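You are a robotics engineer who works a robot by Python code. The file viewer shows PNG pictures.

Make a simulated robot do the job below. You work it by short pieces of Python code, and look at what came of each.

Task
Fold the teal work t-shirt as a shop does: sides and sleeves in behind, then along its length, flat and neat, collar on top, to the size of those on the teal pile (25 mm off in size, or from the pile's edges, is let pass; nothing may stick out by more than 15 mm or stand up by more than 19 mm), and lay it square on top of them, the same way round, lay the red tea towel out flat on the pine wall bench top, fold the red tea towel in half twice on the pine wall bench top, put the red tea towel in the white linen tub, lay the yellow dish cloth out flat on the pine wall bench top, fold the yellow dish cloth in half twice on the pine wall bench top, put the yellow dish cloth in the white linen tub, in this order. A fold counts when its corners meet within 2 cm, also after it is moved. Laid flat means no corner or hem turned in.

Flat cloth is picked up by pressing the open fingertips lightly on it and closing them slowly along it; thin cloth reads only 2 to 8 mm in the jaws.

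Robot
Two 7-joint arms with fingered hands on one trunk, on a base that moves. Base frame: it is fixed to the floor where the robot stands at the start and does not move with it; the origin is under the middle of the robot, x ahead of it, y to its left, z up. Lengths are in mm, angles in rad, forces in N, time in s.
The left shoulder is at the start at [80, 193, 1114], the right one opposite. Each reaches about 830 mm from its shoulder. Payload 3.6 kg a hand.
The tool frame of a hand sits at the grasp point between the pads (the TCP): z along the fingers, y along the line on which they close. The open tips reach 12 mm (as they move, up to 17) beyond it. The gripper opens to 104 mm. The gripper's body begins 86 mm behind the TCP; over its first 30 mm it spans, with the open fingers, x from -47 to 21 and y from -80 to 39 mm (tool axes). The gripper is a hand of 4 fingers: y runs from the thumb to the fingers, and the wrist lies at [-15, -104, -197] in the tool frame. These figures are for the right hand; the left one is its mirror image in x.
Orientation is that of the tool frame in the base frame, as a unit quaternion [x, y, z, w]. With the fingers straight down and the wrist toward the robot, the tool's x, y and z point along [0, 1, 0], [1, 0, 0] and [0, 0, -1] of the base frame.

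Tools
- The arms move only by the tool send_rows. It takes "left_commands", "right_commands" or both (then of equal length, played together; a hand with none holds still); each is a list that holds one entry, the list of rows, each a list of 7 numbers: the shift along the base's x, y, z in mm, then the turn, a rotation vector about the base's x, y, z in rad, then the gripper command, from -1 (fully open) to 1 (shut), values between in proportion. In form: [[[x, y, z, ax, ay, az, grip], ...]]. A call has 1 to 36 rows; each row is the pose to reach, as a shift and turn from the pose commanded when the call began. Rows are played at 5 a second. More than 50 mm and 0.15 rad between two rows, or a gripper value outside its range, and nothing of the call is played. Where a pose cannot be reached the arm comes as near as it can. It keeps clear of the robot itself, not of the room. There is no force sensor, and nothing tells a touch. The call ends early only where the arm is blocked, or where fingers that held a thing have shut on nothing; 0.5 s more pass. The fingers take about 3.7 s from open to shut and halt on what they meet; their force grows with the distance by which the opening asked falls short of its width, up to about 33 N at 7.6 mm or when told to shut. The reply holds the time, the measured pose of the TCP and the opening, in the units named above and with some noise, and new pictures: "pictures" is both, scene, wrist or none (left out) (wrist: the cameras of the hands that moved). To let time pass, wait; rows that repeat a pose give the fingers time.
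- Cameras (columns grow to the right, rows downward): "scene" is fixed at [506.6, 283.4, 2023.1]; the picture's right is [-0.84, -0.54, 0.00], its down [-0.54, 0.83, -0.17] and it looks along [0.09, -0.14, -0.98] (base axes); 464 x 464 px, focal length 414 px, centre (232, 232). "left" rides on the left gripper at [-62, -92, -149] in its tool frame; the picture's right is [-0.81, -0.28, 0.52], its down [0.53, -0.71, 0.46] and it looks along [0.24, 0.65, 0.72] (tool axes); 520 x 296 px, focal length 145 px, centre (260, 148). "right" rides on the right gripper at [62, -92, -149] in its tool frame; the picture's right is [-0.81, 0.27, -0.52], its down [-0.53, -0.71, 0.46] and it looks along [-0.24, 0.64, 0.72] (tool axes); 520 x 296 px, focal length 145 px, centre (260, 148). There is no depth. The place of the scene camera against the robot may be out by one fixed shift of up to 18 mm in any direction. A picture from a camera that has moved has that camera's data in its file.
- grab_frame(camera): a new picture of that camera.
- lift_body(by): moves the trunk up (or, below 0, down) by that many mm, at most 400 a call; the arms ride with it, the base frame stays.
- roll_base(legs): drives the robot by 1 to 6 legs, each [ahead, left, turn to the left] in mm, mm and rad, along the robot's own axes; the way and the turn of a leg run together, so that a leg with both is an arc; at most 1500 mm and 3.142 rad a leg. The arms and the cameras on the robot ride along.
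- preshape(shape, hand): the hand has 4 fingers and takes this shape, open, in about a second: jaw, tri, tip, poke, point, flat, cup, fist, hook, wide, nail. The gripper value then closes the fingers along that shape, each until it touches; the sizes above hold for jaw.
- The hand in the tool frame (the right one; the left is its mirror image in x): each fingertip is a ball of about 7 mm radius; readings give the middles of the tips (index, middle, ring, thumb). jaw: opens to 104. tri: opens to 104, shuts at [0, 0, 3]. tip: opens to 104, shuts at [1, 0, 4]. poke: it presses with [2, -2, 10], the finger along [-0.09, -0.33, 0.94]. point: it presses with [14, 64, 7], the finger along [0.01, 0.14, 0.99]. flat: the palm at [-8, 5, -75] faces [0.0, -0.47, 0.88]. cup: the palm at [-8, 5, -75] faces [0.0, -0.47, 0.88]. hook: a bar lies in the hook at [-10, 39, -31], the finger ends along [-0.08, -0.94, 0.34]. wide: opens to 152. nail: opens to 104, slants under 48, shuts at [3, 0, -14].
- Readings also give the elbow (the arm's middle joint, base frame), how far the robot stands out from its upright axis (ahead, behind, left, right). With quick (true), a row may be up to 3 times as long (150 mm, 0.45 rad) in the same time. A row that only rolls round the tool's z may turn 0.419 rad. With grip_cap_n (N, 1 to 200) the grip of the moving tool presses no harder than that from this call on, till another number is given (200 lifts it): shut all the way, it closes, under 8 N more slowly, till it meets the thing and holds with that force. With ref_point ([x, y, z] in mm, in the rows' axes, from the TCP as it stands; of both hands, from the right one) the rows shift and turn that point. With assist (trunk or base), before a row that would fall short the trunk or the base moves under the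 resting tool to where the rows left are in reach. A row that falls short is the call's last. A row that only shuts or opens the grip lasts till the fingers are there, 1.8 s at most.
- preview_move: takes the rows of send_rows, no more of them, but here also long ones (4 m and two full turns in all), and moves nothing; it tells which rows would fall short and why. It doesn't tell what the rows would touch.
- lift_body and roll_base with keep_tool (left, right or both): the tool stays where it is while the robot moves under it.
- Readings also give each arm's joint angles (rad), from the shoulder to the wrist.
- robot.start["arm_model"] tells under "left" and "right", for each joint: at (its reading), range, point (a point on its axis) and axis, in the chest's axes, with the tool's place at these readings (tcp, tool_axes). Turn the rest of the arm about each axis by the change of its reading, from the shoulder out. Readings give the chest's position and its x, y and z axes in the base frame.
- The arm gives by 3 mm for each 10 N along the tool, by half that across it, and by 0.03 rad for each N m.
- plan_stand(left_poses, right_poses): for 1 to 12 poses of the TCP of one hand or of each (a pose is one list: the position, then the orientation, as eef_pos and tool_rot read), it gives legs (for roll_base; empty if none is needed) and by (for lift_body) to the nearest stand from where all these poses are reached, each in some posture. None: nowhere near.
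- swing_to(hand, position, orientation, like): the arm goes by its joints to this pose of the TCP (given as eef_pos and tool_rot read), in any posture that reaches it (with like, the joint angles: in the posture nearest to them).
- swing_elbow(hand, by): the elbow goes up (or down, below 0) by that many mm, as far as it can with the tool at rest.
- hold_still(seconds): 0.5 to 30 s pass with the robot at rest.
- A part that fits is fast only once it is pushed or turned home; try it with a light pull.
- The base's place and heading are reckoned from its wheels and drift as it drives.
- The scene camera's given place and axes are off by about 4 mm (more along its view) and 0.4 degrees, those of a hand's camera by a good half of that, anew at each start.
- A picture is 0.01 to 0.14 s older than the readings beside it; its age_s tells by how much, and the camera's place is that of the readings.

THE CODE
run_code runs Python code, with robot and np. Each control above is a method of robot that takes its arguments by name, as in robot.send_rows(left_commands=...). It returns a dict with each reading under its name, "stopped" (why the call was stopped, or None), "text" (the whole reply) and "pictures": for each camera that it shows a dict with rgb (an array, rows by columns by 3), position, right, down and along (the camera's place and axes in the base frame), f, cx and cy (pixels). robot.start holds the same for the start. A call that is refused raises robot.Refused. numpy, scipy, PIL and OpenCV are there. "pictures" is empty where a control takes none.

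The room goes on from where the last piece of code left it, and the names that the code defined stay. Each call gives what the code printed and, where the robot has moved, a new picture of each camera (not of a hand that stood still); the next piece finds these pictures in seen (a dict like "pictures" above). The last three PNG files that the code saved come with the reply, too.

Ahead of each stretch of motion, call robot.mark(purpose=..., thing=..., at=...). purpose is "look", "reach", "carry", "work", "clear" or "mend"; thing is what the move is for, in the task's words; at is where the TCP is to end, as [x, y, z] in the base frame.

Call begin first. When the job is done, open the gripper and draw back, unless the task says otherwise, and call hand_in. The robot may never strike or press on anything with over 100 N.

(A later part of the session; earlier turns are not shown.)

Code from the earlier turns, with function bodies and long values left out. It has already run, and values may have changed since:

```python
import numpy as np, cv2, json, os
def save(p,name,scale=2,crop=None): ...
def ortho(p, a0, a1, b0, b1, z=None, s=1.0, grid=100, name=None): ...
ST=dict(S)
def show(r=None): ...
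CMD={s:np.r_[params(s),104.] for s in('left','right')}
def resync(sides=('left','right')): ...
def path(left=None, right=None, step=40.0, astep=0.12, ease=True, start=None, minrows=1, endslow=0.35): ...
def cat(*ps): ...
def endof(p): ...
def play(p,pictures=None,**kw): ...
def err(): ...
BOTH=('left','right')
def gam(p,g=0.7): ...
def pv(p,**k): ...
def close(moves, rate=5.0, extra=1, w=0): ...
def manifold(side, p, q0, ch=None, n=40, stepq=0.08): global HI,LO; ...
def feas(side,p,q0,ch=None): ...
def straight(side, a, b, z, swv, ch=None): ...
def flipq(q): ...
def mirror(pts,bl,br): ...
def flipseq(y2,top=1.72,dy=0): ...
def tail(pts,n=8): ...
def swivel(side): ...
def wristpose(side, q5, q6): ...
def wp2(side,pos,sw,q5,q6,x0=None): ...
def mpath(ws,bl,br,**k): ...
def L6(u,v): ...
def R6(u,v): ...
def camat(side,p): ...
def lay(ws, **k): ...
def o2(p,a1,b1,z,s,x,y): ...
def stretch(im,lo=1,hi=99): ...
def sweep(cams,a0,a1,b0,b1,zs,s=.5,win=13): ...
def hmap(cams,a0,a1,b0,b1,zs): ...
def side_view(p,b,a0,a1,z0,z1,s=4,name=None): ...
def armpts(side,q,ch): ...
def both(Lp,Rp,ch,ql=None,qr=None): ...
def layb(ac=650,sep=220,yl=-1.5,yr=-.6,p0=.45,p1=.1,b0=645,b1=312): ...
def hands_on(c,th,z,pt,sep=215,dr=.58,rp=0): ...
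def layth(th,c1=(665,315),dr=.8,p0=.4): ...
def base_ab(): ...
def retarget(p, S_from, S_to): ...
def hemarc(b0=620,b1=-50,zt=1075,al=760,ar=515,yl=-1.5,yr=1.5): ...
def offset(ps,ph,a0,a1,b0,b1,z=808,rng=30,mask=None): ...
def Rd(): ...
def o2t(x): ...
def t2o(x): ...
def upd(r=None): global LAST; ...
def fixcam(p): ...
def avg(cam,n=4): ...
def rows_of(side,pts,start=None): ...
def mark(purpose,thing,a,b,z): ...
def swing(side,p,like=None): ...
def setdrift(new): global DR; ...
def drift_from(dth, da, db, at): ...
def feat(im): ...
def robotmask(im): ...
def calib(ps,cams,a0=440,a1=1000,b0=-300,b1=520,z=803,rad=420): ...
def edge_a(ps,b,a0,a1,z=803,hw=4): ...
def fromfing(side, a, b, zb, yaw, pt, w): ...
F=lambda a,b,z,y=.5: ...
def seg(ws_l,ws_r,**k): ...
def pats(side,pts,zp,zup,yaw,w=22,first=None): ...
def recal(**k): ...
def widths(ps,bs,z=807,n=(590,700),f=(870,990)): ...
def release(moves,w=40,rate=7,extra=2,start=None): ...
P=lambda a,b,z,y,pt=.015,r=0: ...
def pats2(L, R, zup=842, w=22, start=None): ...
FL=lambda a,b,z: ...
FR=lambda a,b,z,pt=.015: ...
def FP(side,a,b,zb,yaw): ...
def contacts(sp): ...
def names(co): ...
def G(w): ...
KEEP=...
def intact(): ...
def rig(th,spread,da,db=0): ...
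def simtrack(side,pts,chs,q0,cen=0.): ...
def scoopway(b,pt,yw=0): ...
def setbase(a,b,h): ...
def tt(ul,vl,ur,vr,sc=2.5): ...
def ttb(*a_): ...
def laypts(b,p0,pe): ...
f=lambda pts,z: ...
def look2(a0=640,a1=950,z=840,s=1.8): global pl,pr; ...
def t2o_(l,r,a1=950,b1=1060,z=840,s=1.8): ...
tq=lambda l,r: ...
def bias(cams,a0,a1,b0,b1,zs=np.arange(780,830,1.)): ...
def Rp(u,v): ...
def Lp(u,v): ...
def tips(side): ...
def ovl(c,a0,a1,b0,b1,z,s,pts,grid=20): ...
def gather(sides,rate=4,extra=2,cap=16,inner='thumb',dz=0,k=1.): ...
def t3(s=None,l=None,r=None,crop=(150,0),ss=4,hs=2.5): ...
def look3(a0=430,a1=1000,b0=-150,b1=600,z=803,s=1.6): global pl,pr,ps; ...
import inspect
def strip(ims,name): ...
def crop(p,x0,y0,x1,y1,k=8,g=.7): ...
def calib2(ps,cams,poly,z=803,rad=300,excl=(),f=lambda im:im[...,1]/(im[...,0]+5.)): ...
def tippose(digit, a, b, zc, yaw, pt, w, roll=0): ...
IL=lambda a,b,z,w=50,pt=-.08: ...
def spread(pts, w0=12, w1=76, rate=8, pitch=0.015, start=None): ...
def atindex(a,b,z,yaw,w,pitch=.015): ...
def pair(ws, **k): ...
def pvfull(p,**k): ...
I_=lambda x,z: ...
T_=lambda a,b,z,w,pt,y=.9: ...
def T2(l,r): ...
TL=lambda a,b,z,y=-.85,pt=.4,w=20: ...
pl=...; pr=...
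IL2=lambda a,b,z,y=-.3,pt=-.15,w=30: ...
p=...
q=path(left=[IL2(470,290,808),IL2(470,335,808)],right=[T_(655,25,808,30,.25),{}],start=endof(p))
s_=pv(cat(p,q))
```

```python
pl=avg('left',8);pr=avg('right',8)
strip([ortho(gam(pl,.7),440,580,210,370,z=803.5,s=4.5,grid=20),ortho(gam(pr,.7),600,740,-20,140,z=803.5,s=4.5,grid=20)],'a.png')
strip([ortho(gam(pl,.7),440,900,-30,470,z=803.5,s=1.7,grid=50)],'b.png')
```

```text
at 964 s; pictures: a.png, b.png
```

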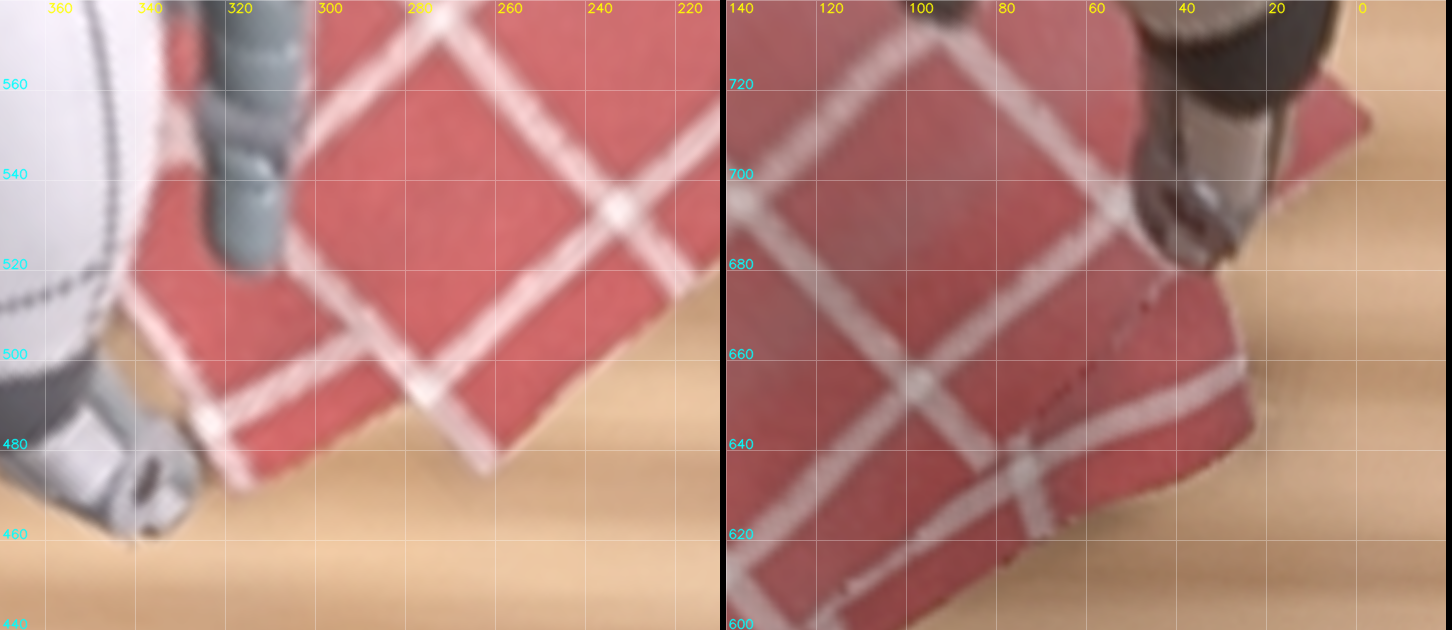

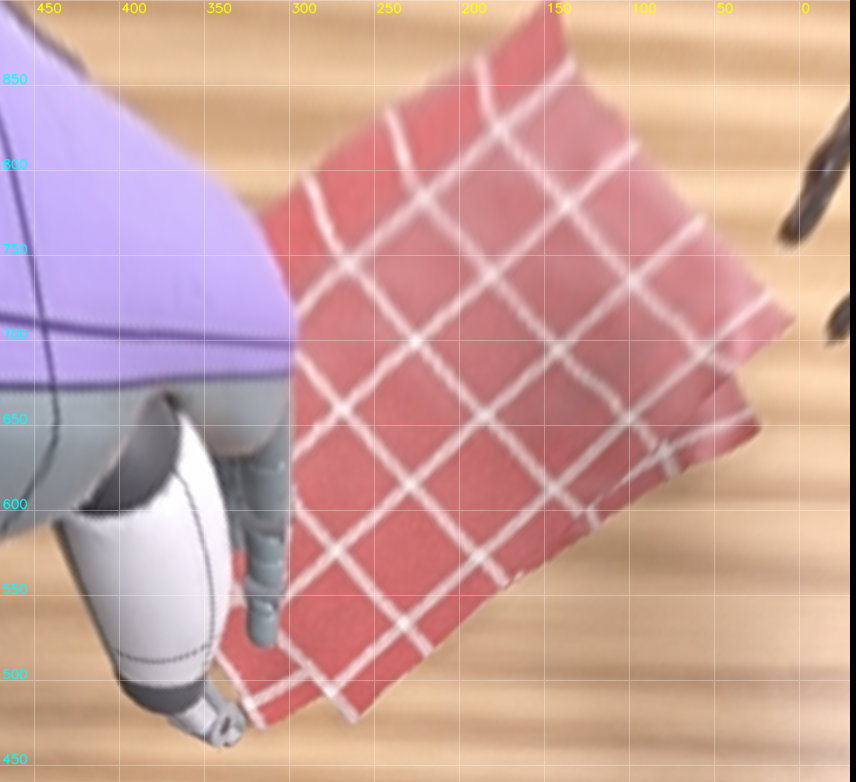

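```python
IL2=lambda a,b,z,y=-.3,pt=-.2,w=30:tippose('index',a,b,z,y,pt,w)
p=path(left=[IL2(545,215,835),IL2(549,210,809.8)],right=[T_(648,27,826,30,.25),T_(647,28,806.3,30,.25)],step=26)
q=path(left=[IL2(531,243.5,809.8)],start=endof(p),step=6,ease=False)
s_=pv(p); print(s_, pv({'left':np.vstack([p['left'],q['left']])}))
if 'every row' in s_:
    mark('mend','red tea towel',*q['left'][-1][:3]); play(p); print(tips('left'),tips('right')); play(q); print(tips('left'),tips('right'))
    pl=avg('left',6);pr=avg('right',6);ps=avg('scene',6)
    strip([ortho(gam(pr,.7),440,760,-30,380,z=803.5,s=2,grid=20),ortho(gam(ps,.8),440,920,-20,500,z=805,s=1.5,grid=50)],'a.png'); save(gam(pr,.8),'r.png',2.5); save(gam(pl,.8),'l.png',2.5)
```

```text
7 rows: every row is in reach 14 rows: every row is in reach
[[548.2, 211.0, 811.1], [507.1, 223.0, 820.8]] [[673.5, 63.2, 819.1], [647.9, 28.8, 809.8]]
[[532.1, 242.6, 810.2], [489.4, 255.6, 820.9]] [[674.0, 64.2, 819.0], [647.0, 28.7, 810.8]]
at 968 s; pictures: scene, right, left, a.png, r.png, l.png
```

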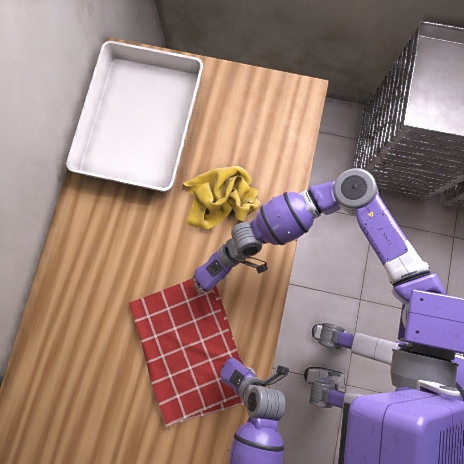

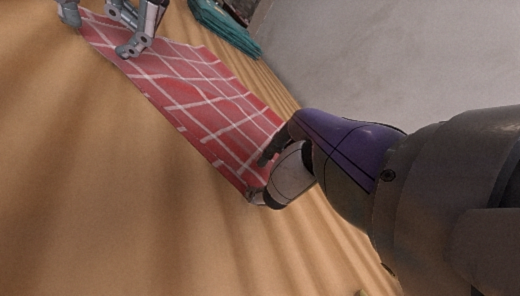

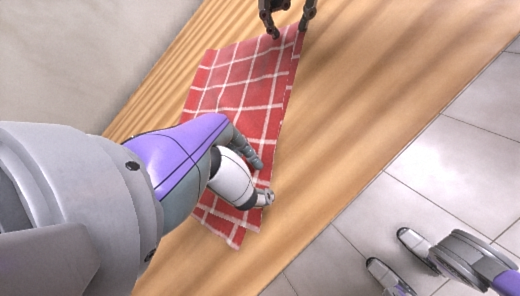

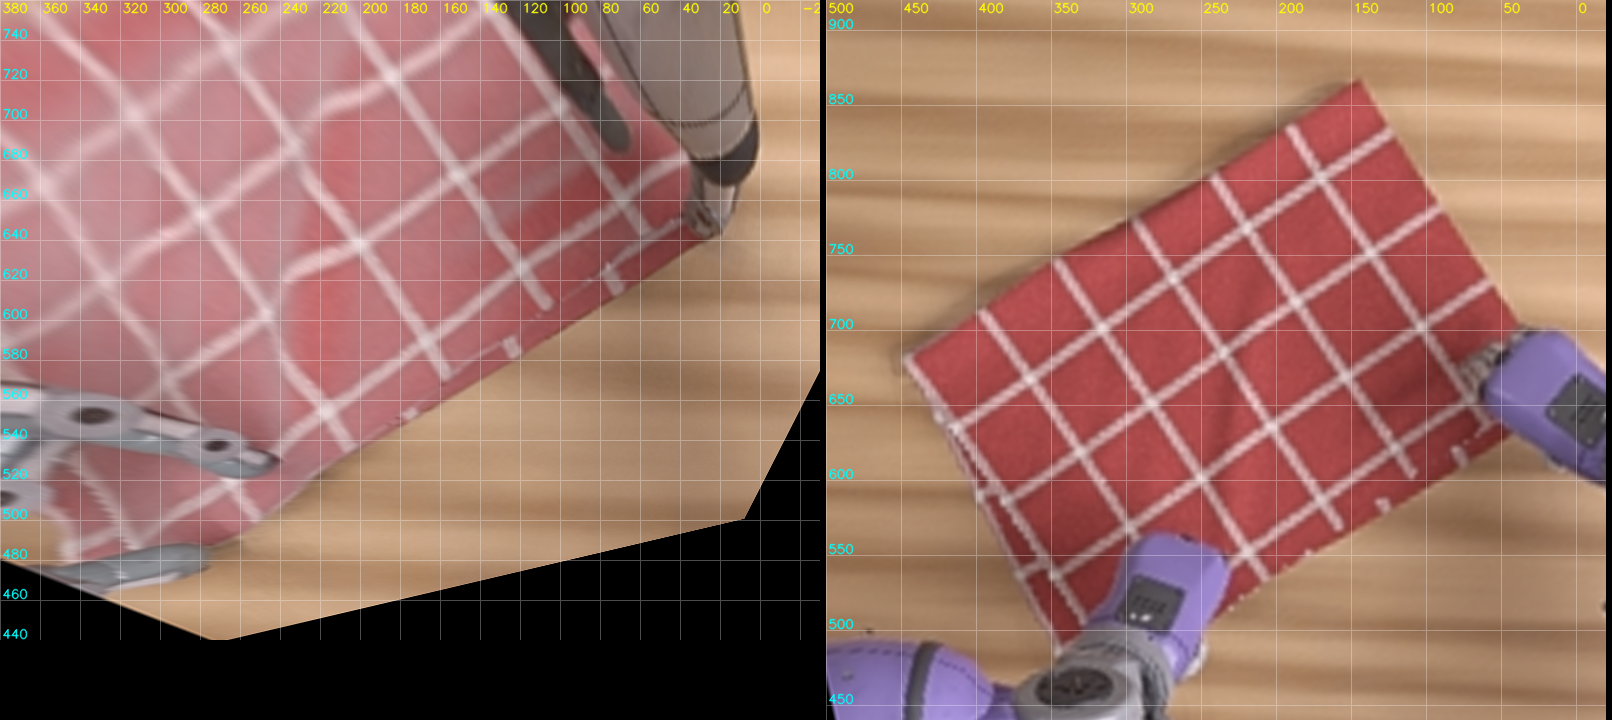

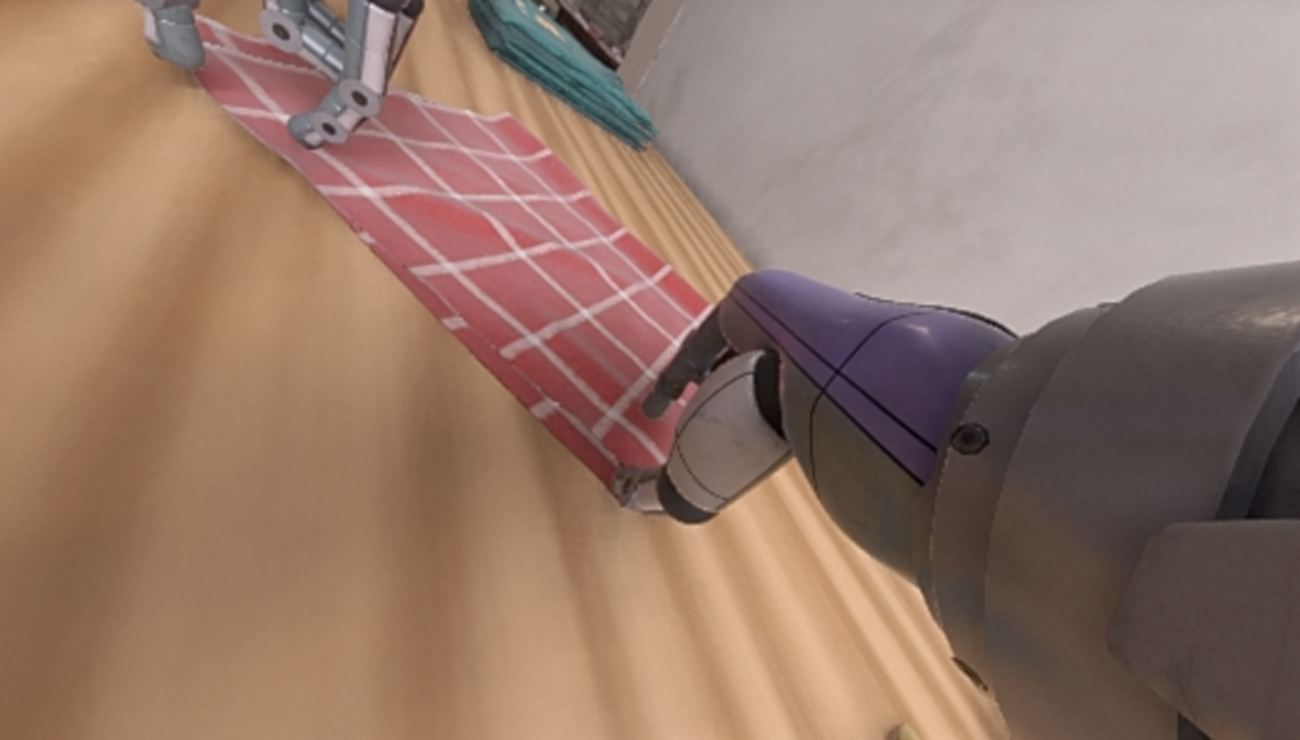

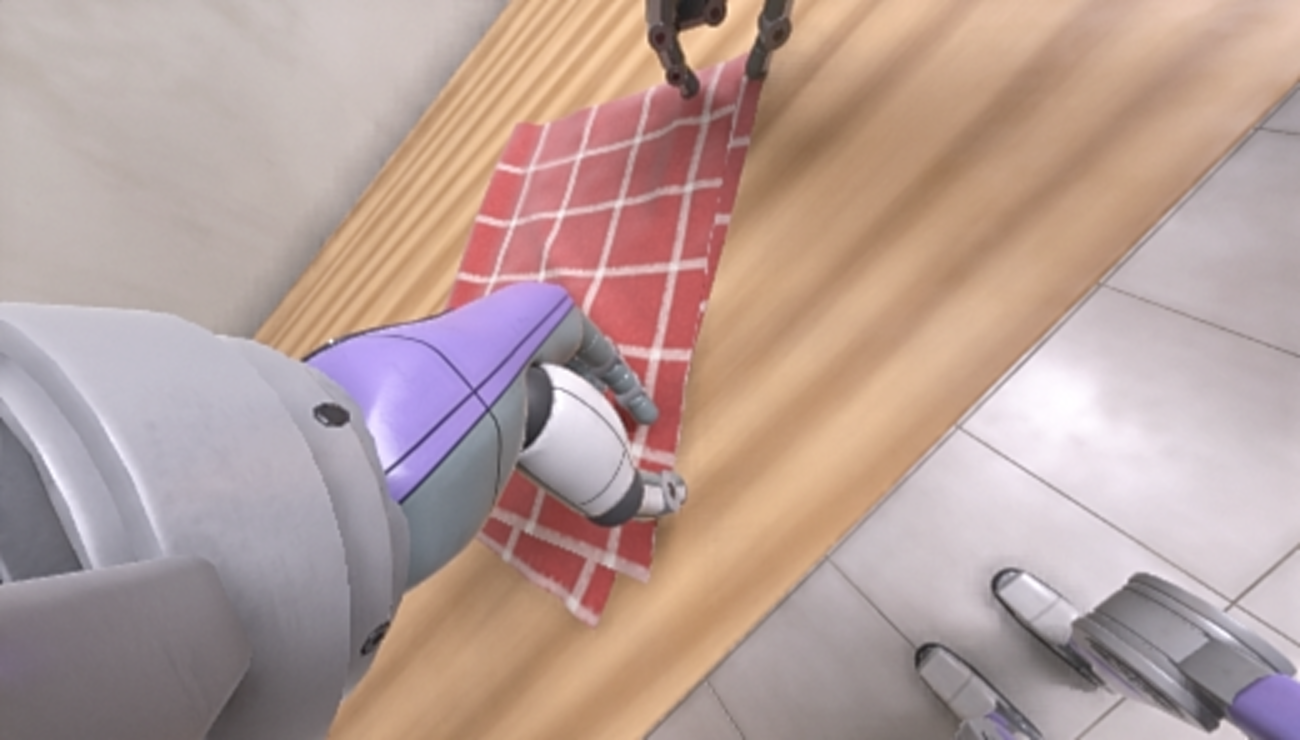

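```python
strip([ortho(gam(pl,.7),440,560,250,380,z=804,s=5,grid=20),ortho(gam(pr,.7),570,690,0,150,z=804,s=5,grid=20)],'a.png')
```

```text
at 968 s; pictures: a.png
```

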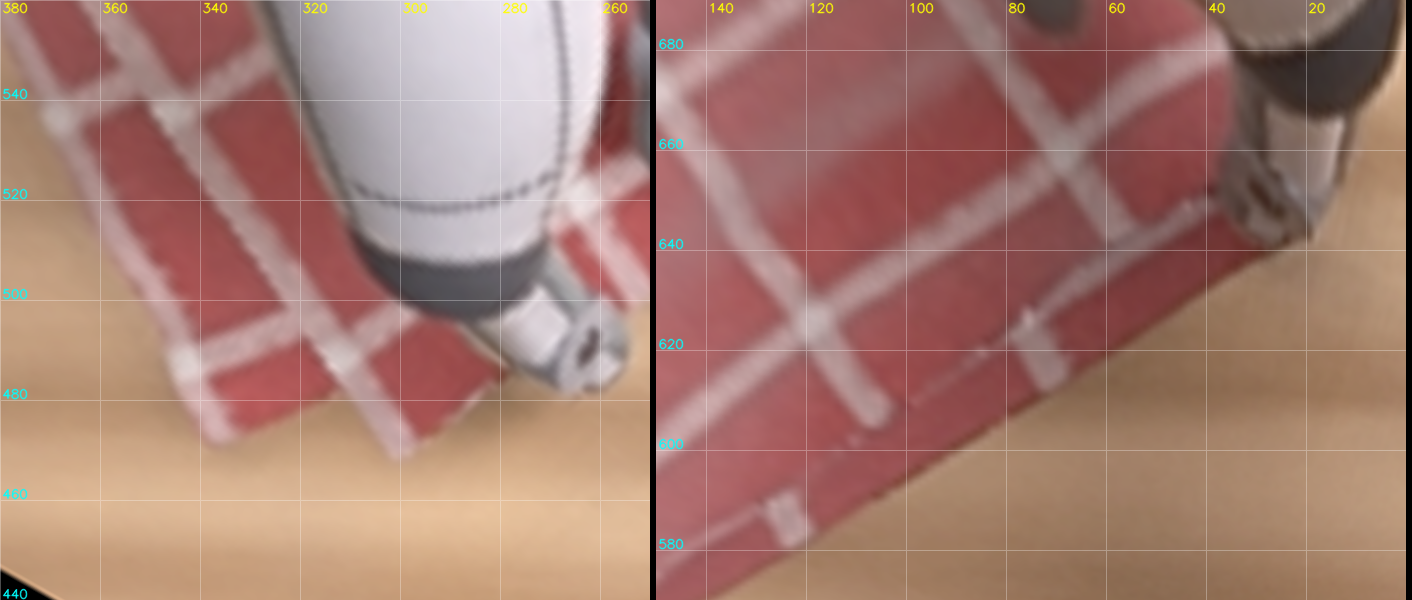

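```python
q=path(left=[IL2(525.5,268.5,809.8)],step=6,ease=False)
u=path(left=[IL2(526,268,835),(585,330,900,-.6,-.05,0,40)],right=[T_(646,27,836,30,.25),(600,75,905,.1,.1,0,40)],start={**CMD,**endof(q)},step=32,astep=.14)
s_=pv(q); print(s_, pv(u))
if 'every row' in s_:
    mark('mend','red tea towel',*q['left'][-1][:3]); play(q); mark('clear','red tea towel',592,200,900); play(u); show(); look3(420,950,-30,520,s=1.8)
```

```text
5 rows: every row is in reach 9 rows: every row is in reach
left abz [584.3 330.  900.4] w 39.8 y [0.83, -0.56, -0.05] z [-0.04, 0.03, -1.0] q [1.98, 0.94, -1.57, 2.1, 1.12, -1.03, 0.66] elb [ 370.4  645.6 1118. ]
right abz [599.7  74.6 905.1] w 40.3 y [0.99, 0.1, 0.1] z [0.1, 0.01, -1.0] q [2.02, 0.99, -1.68, 2.26, 0.71, -1.24, 1.36] elb [ 372.6 -220.7 1124. ]
base ab [ 95.  213.2] head 0.017 chest [ 153.7  213.6 1151.6] travel [-376.0, 160.0] t 971.7 stopped None
at 972 s; pictures: scene, right, left, l.png, r.png, o.png
```

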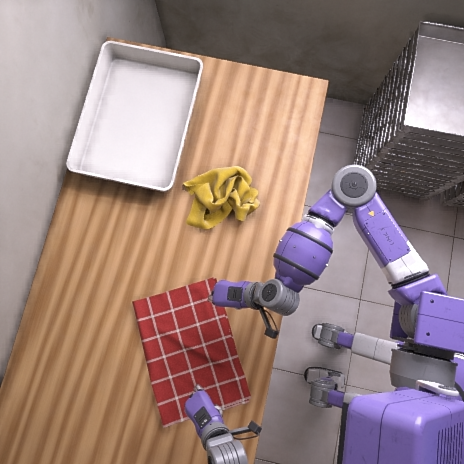

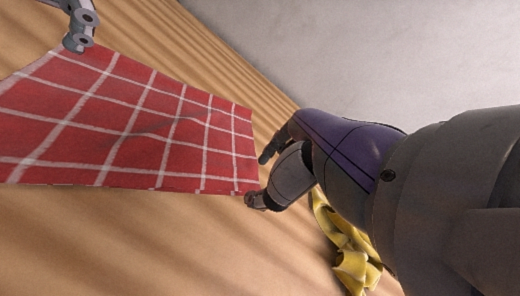

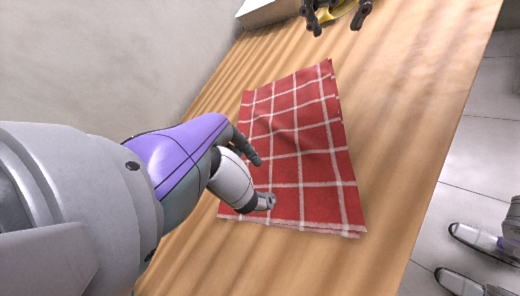

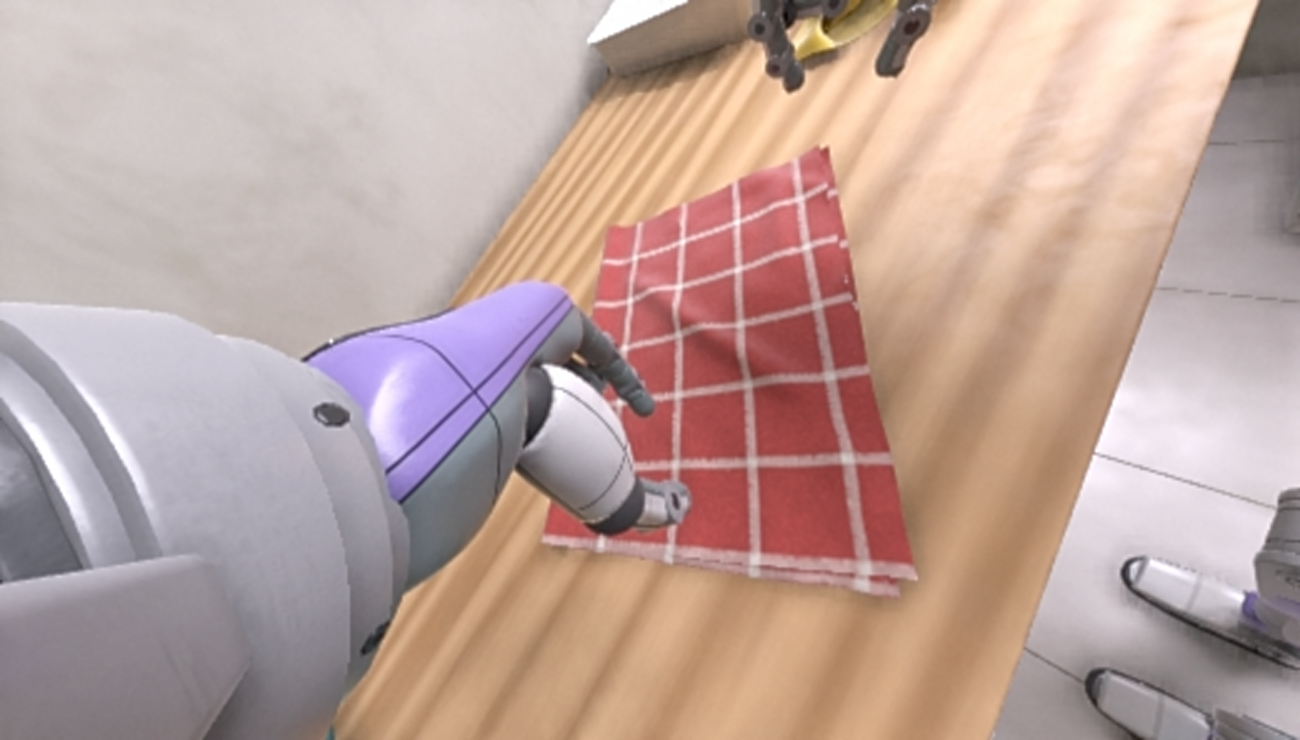

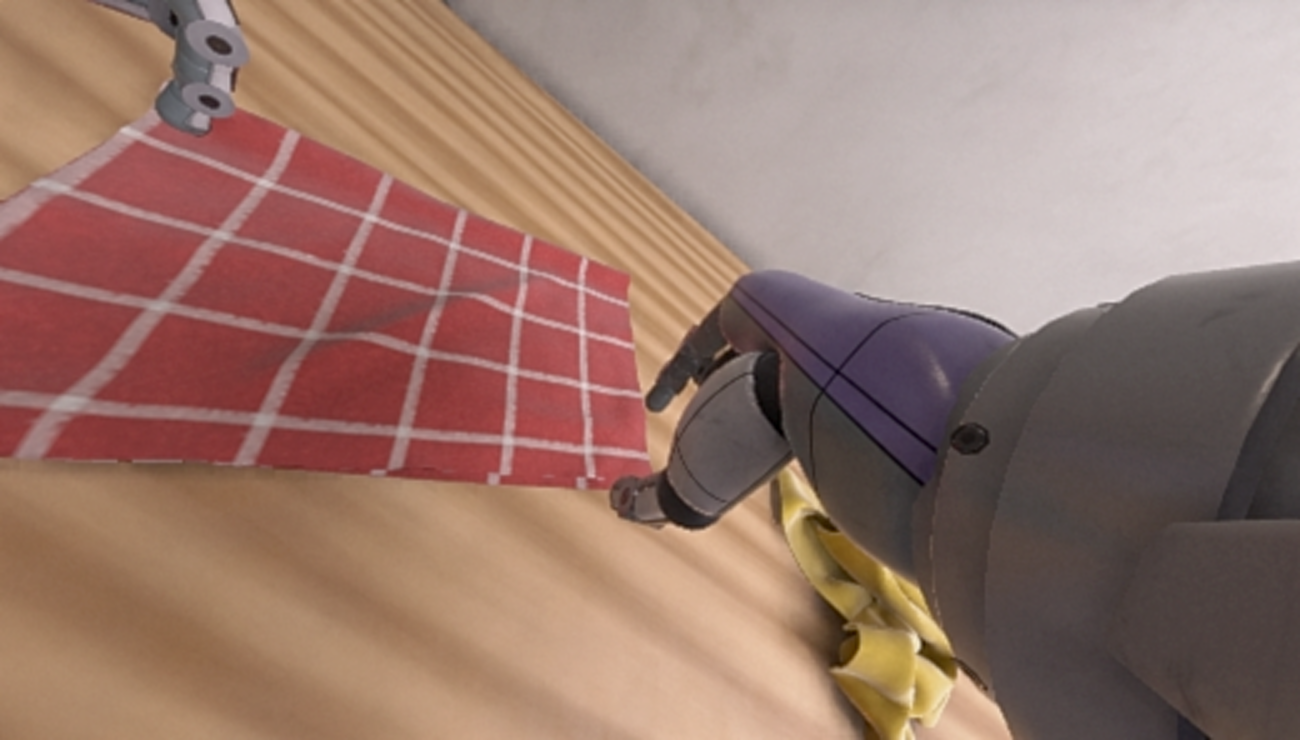

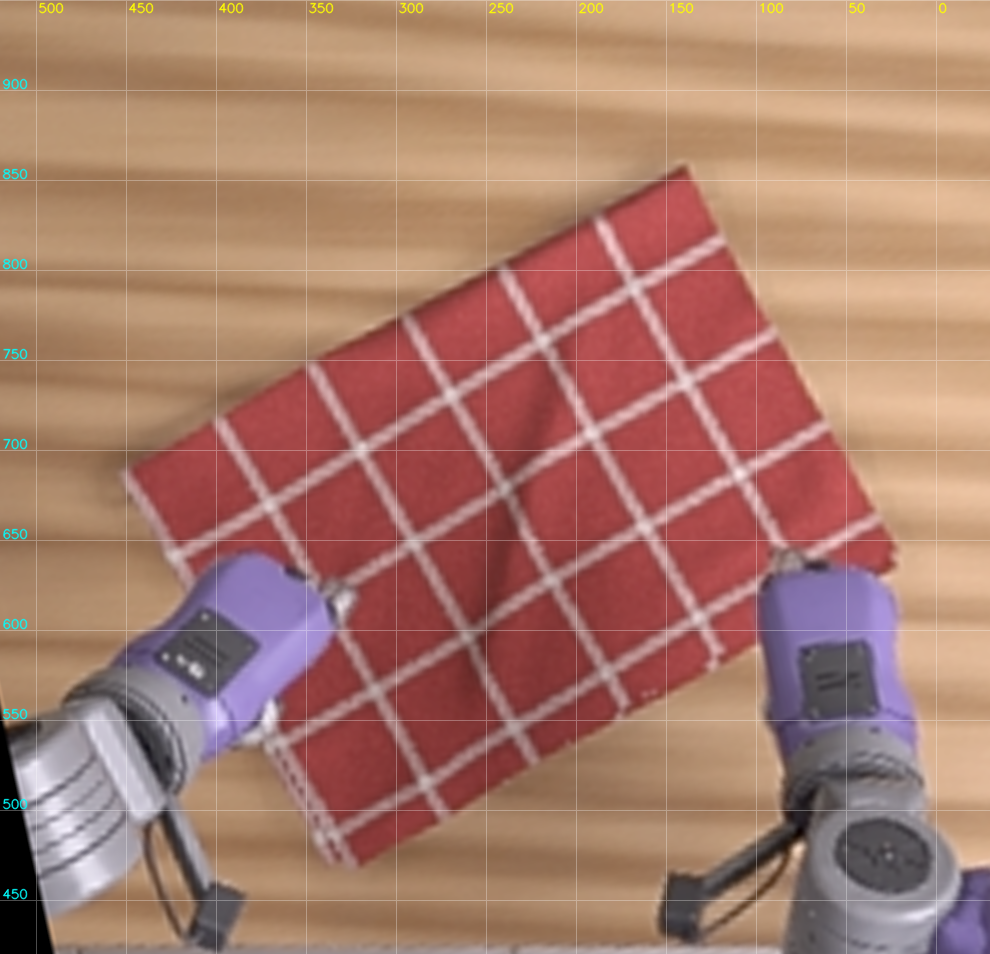

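```python
p=path(left=[IL2(533,236,835,-.45)],right=[T_(633,34,826,30,.25,.6)],step=32,astep=.14)
s_=pv(p); print(s_)
if 'every row' in s_:
    mark('mend','red tea towel',*p['left'][-1][:3]); play(p); print(tips('left'),tips('right'))
    pl=avg('left',8);pr=avg('right',8)
    strip([ortho(gam(pl,.7),440,570,200,370,z=804,s=4.5,grid=20),ortho(gam(pr,.7),560,680,0,150,z=804,s=5,grid=20)],'a.png')
```

```text
6 rows: every row is in reach
[[533.2, 234.9, 835.0], [493.5, 254.0, 844.2]] [[668.8, 57.8, 835.8], [632.0, 33.7, 825.6]]
at 974 s; pictures: scene, right, left, a.png
```

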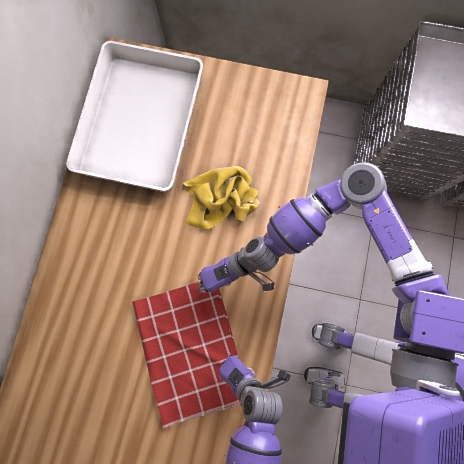

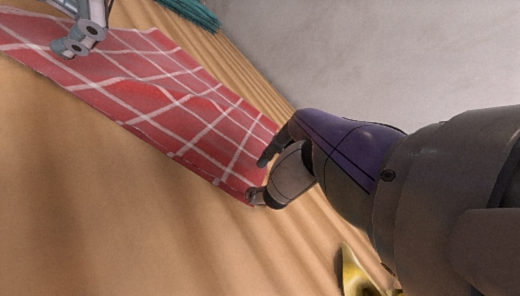

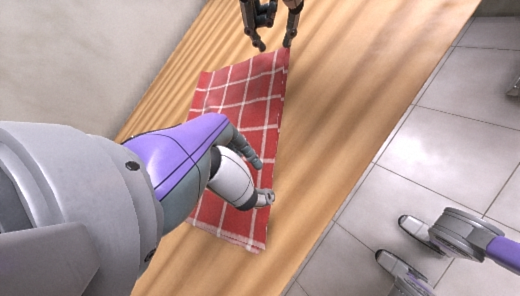

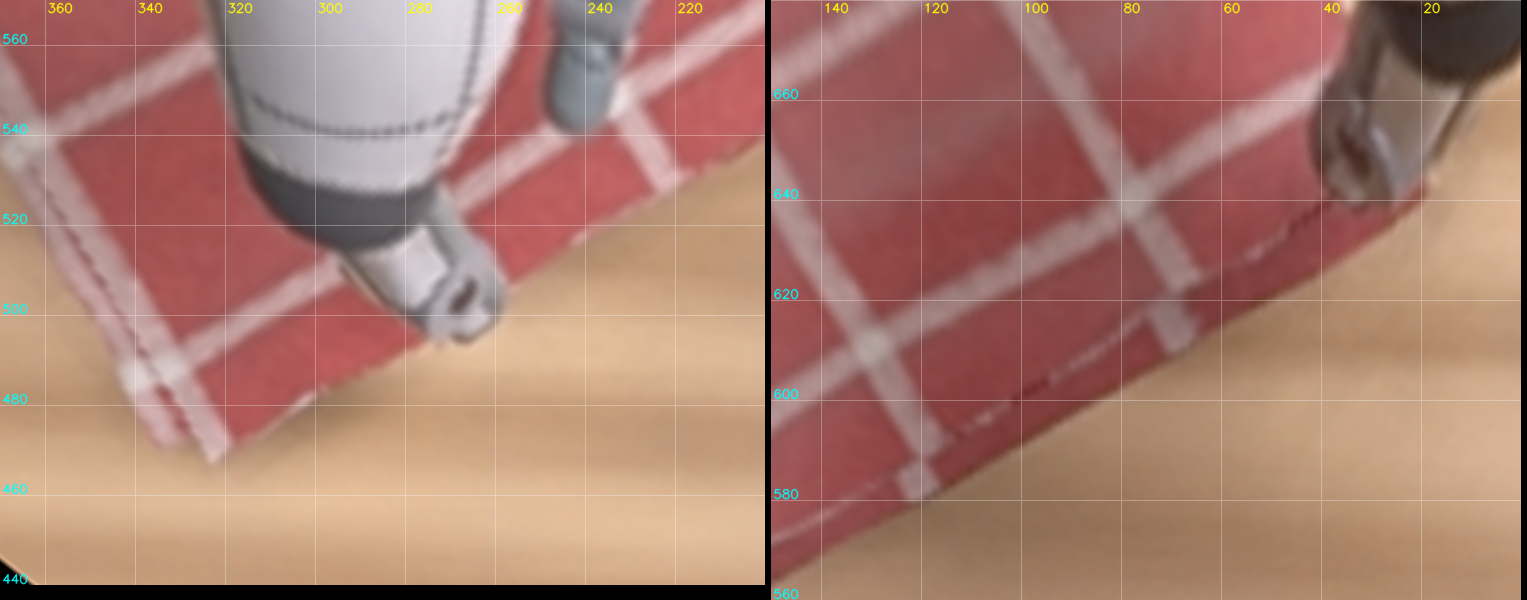

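```python
p=path(left=[IL2(539,230,820,-.45),IL2(539,230,810.2,-.45)],right=[T_(626,45.5,816,30,.25,.6),T_(625.7,46.2,807,30,.25,.6)],step=14)
q=path(left=[IL2(534.5,241.5,810.2,-.45)],right=[{}],start=endof(p),step=4,ease=False)
h2=.5-np.pi/2; C=np.array([662,235.]); 
u=path(left=[IL2(534.5,241.5,838,-.45),(640,320,895,-.75,-.05,0,40),(750,335,890,h2+.1,0,0,44)],right=[T_(625,46,838,30,.25,.6),(590,90,900,-.2,.1,0,40),(545,205,890,h2+.1,0,0,44)],start=endof(q),step=36,astep=.14)
s_=pv(cat(p,q,u)); print(s_)
if 'every row' in s_:
    mark('mend','red tea towel',*q['left'][-1][:3]); play(cat(p,q)); print(tips('left'),tips('right'))
    mark('reach','red tea towel',648,270,890); play(u); show(); look3(420,950,-30,520,s=1.8)
```

```text
23 rows: every row is in reach
[[534.6, 241.0, 809.7], [495.4, 258.8, 820.4]] [[661.3, 69.5, 819.7], [624.5, 45.4, 809.5]]
left abz [749.4 334.8 890.1] w 41.6 y [0.57, -0.82, 0.0] z [0.0, -0.0, -1.0] q [1.92, 0.56, -1.44, 1.13, 1.74, -0.96, -0.53] elb [ 441.3  553.7 1099. ]
right abz [544.4 204.4 890.3] w 39.8 y [0.56, -0.83, 0.0] z [0.0, 0.0, -1.0] q [2.07, 0.19, -1.72, 1.88, 1.2, -2.01, 2.65] elb [ 485.6   -3.6 1130. ]
base ab [ 95.  213.2] head 0.017 chest [ 153.4  213.7 1153. ] travel [-376.0, 160.0] t 979.2 stopped None
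at 979 s; pictures: scene, right, left, l.png, r.png, o.png
```

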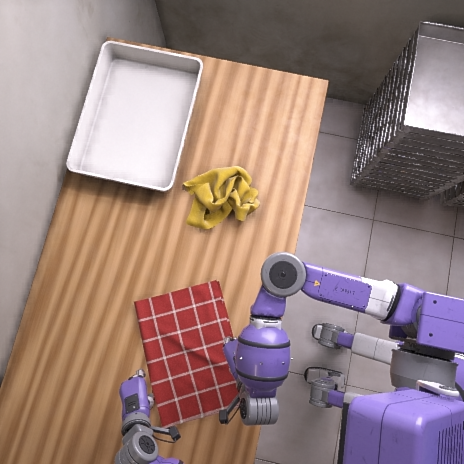

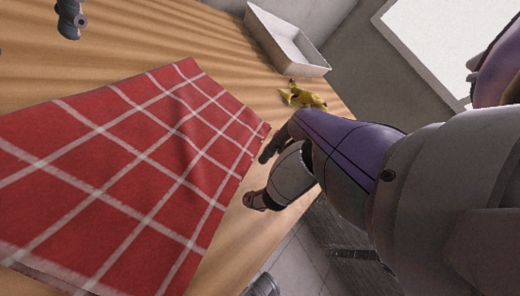

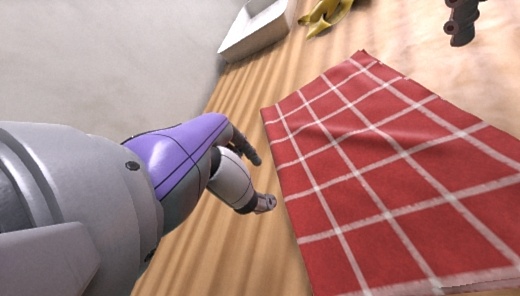

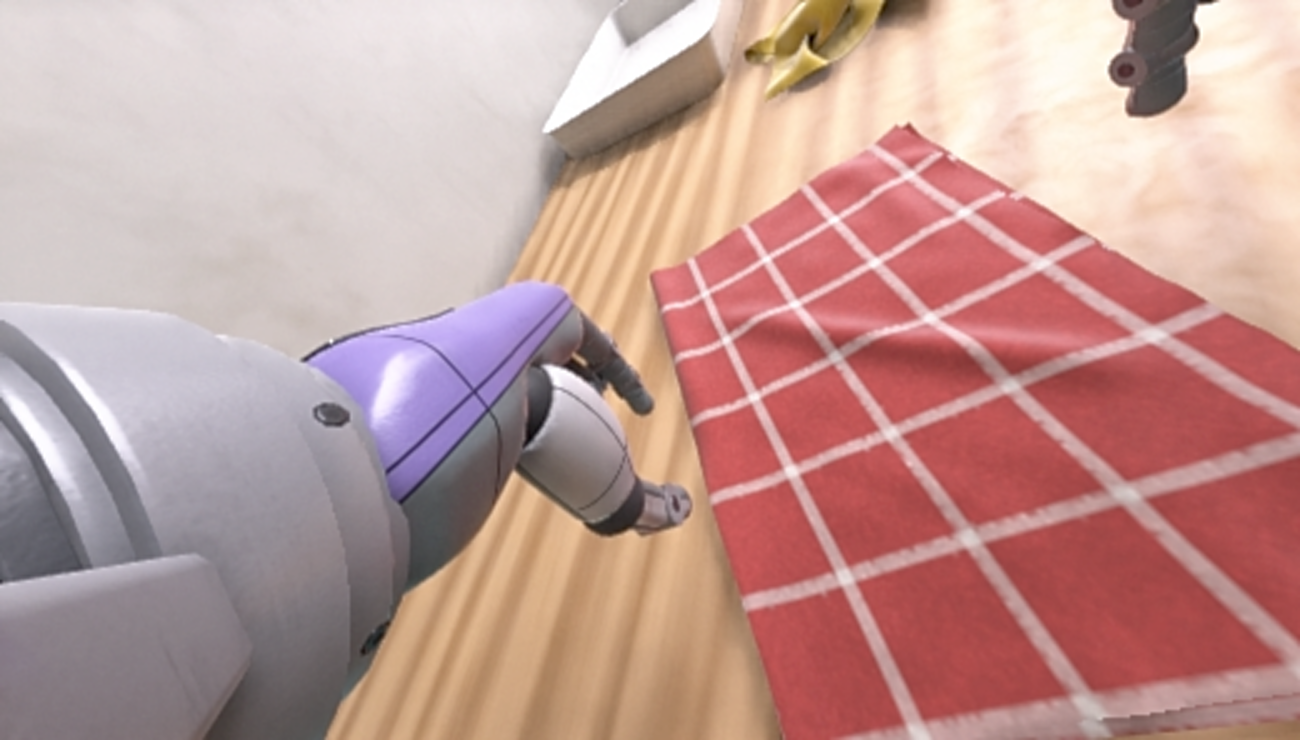

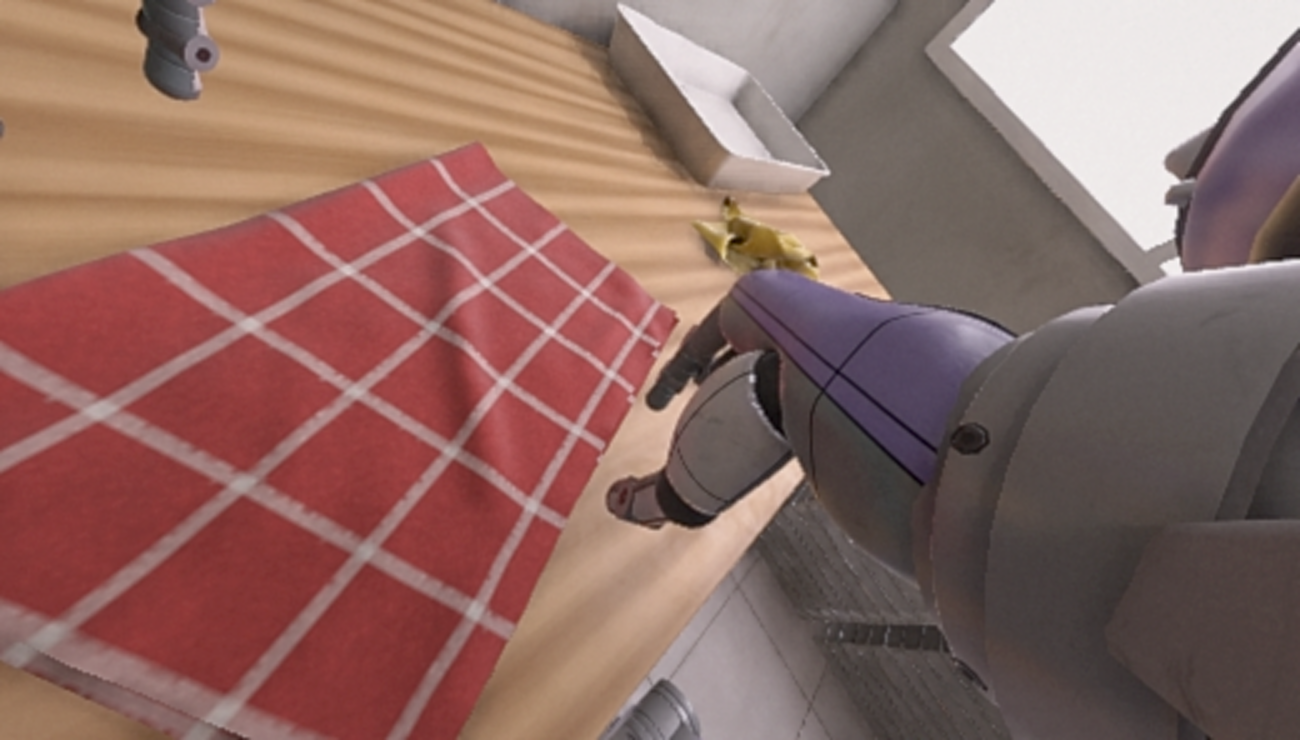

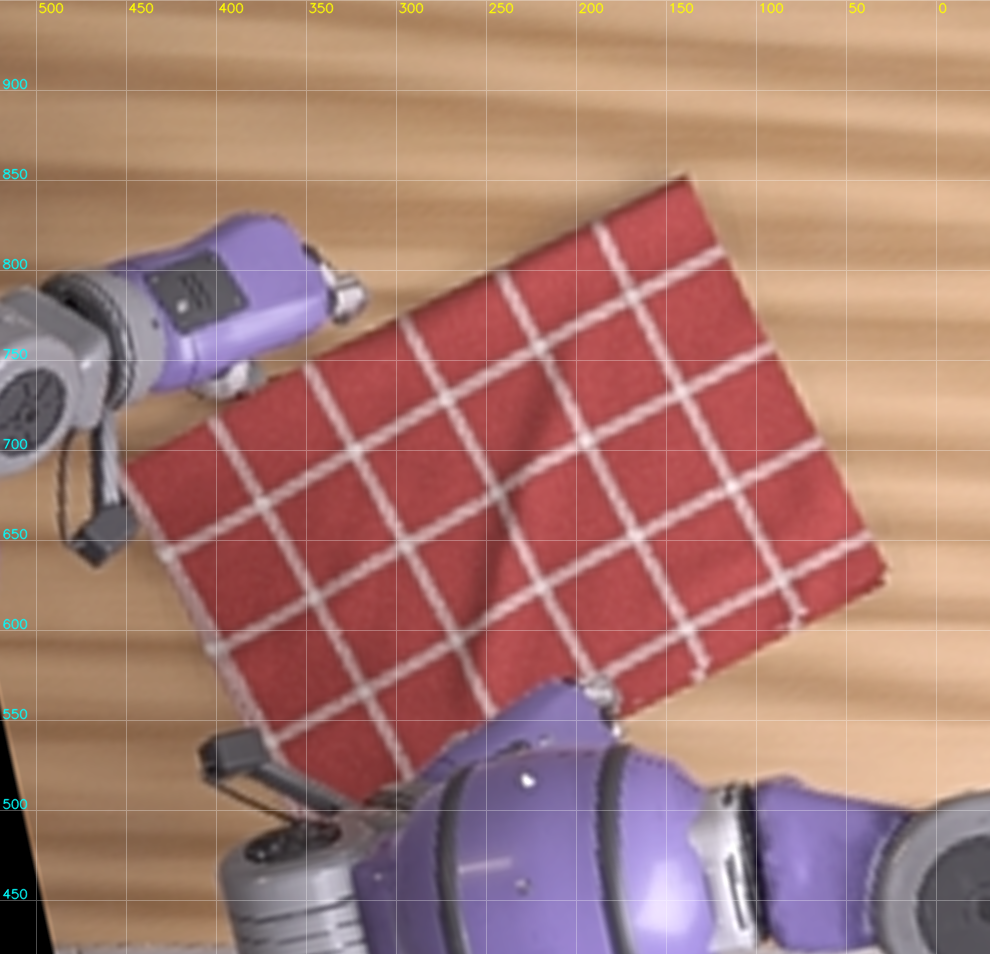

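```python
pl=avg('left',8);pr=avg('right',8);ps=avg('scene',8)
d_=calib2(ps,[pl,pr],[(680,420),(835,145),(645,50),(590,190),(540,330)],z=805,rad=300,excl=[(650,460,50),(750,380,40)])
setdrift(d_); resync(); pl=avg('left',6);pr=avg('right',6)
strip([ortho(gam(c,.7),440,880,0,480,z=805,s=1.7,grid=50) for c in (pl,pr)],'a.png')
```

```text
drift [0.01, 3.602, 0.973] fit 0.776 2
at 979 s; pictures: a.png
```

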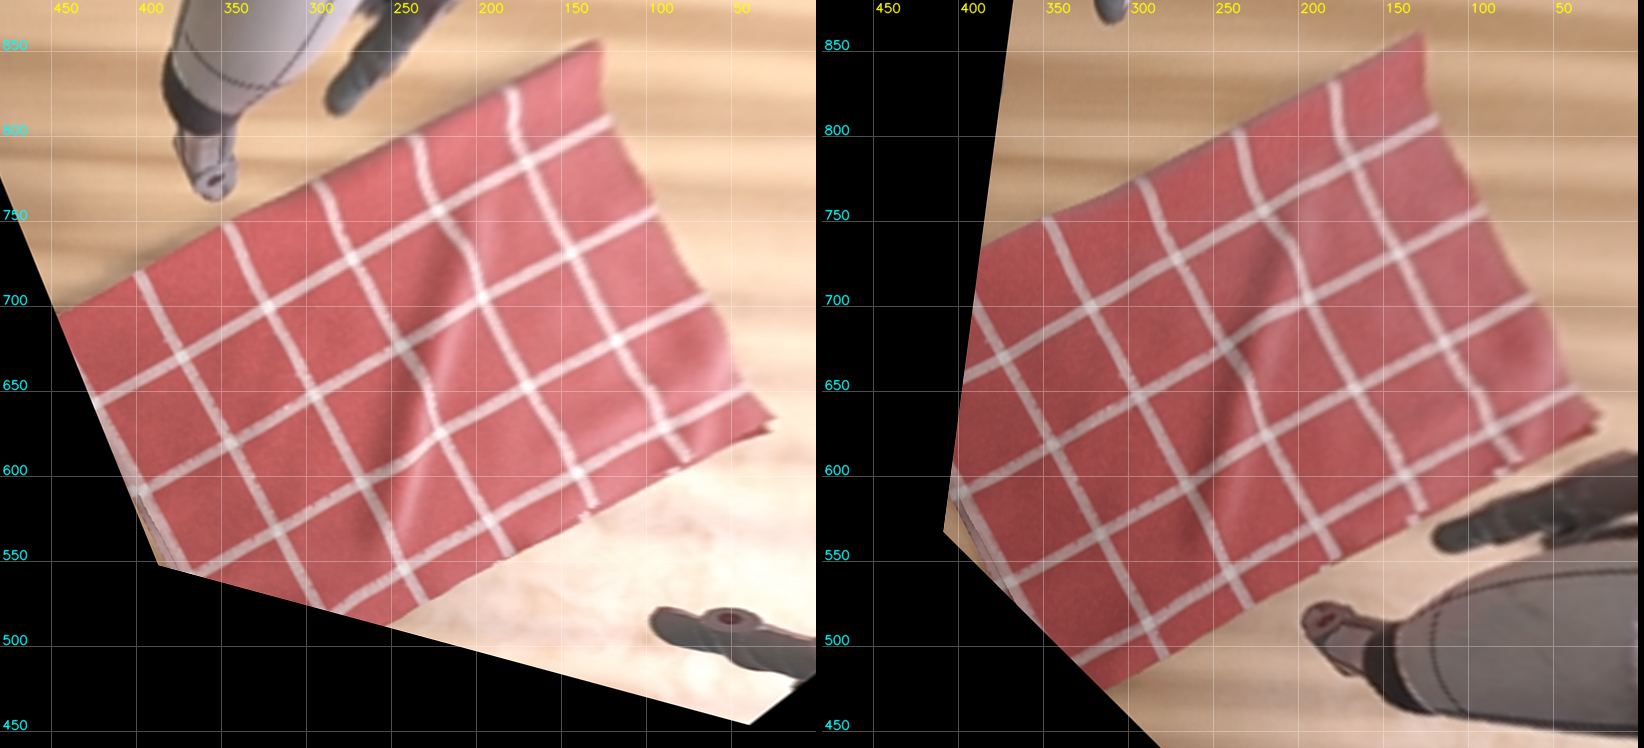

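```python
y2=-1.09
p=path(left=[(755,290,845,y2,.015,0,44),(755.5,286.6,811.6)],right=[(566,194,845,y2,.015,0,44),(568.5,192.8,810.6)],step=24)
s_=pv(p); print(s_)
if 'every row' in s_:
    mark('reach','red tea towel',662,240,811); play(p); err(); print(tips('left'),tips('right'))
    play(close({s:dict(z=CMD[s][2]-.6,pitch=.022) for s in BOTH},rate=4.4,extra=2),grip_cap_n=14); print(ST['left_gripper_width'],ST['right_gripper_width'],tips('left'),tips('right'))
    look3(420,950,-30,520,s=1.8)
```

```text
6 rows: every row is in reach
left cmd [755.5 286.6 811.6] [-1.09, 0.02, 0.0] err [-0.3 -0.5  2.3] [0.003, -0.003, -0.002] w 42.1 tips [[-0.4, 27.7, 4.2], [9.2, -4.3, -47.7], [24.4, -7.8, -55.2], [0.9, -30.2, 2.7]]
right cmd [568.5 192.8 810.6] [-1.09, 0.02, 0.0] err [0.7 1.1 2.8] [0.003, -0.004, 0.0] w 41.3 tips [[-0.2, 28.6, 3.6], [-9.3, -4.0, -47.0], [-24.9, -6.6, -55.2], [-1.2, -29.0, 2.8]]
[[767.7, 261.3, 810.0], [741.9, 313.2, 810.8]] [[582.3, 168.4, 810.1], [554.7, 219.0, 810.3]]
12.2 9.1 [[758.9, 278.3, 811.1], [751.0, 291.1, 812.0]] [[576.4, 185.8, 809.6], [567.5, 199.4, 810.5]]
at 986 s; pictures: scene, right, left, l.png, r.png, o.png
```

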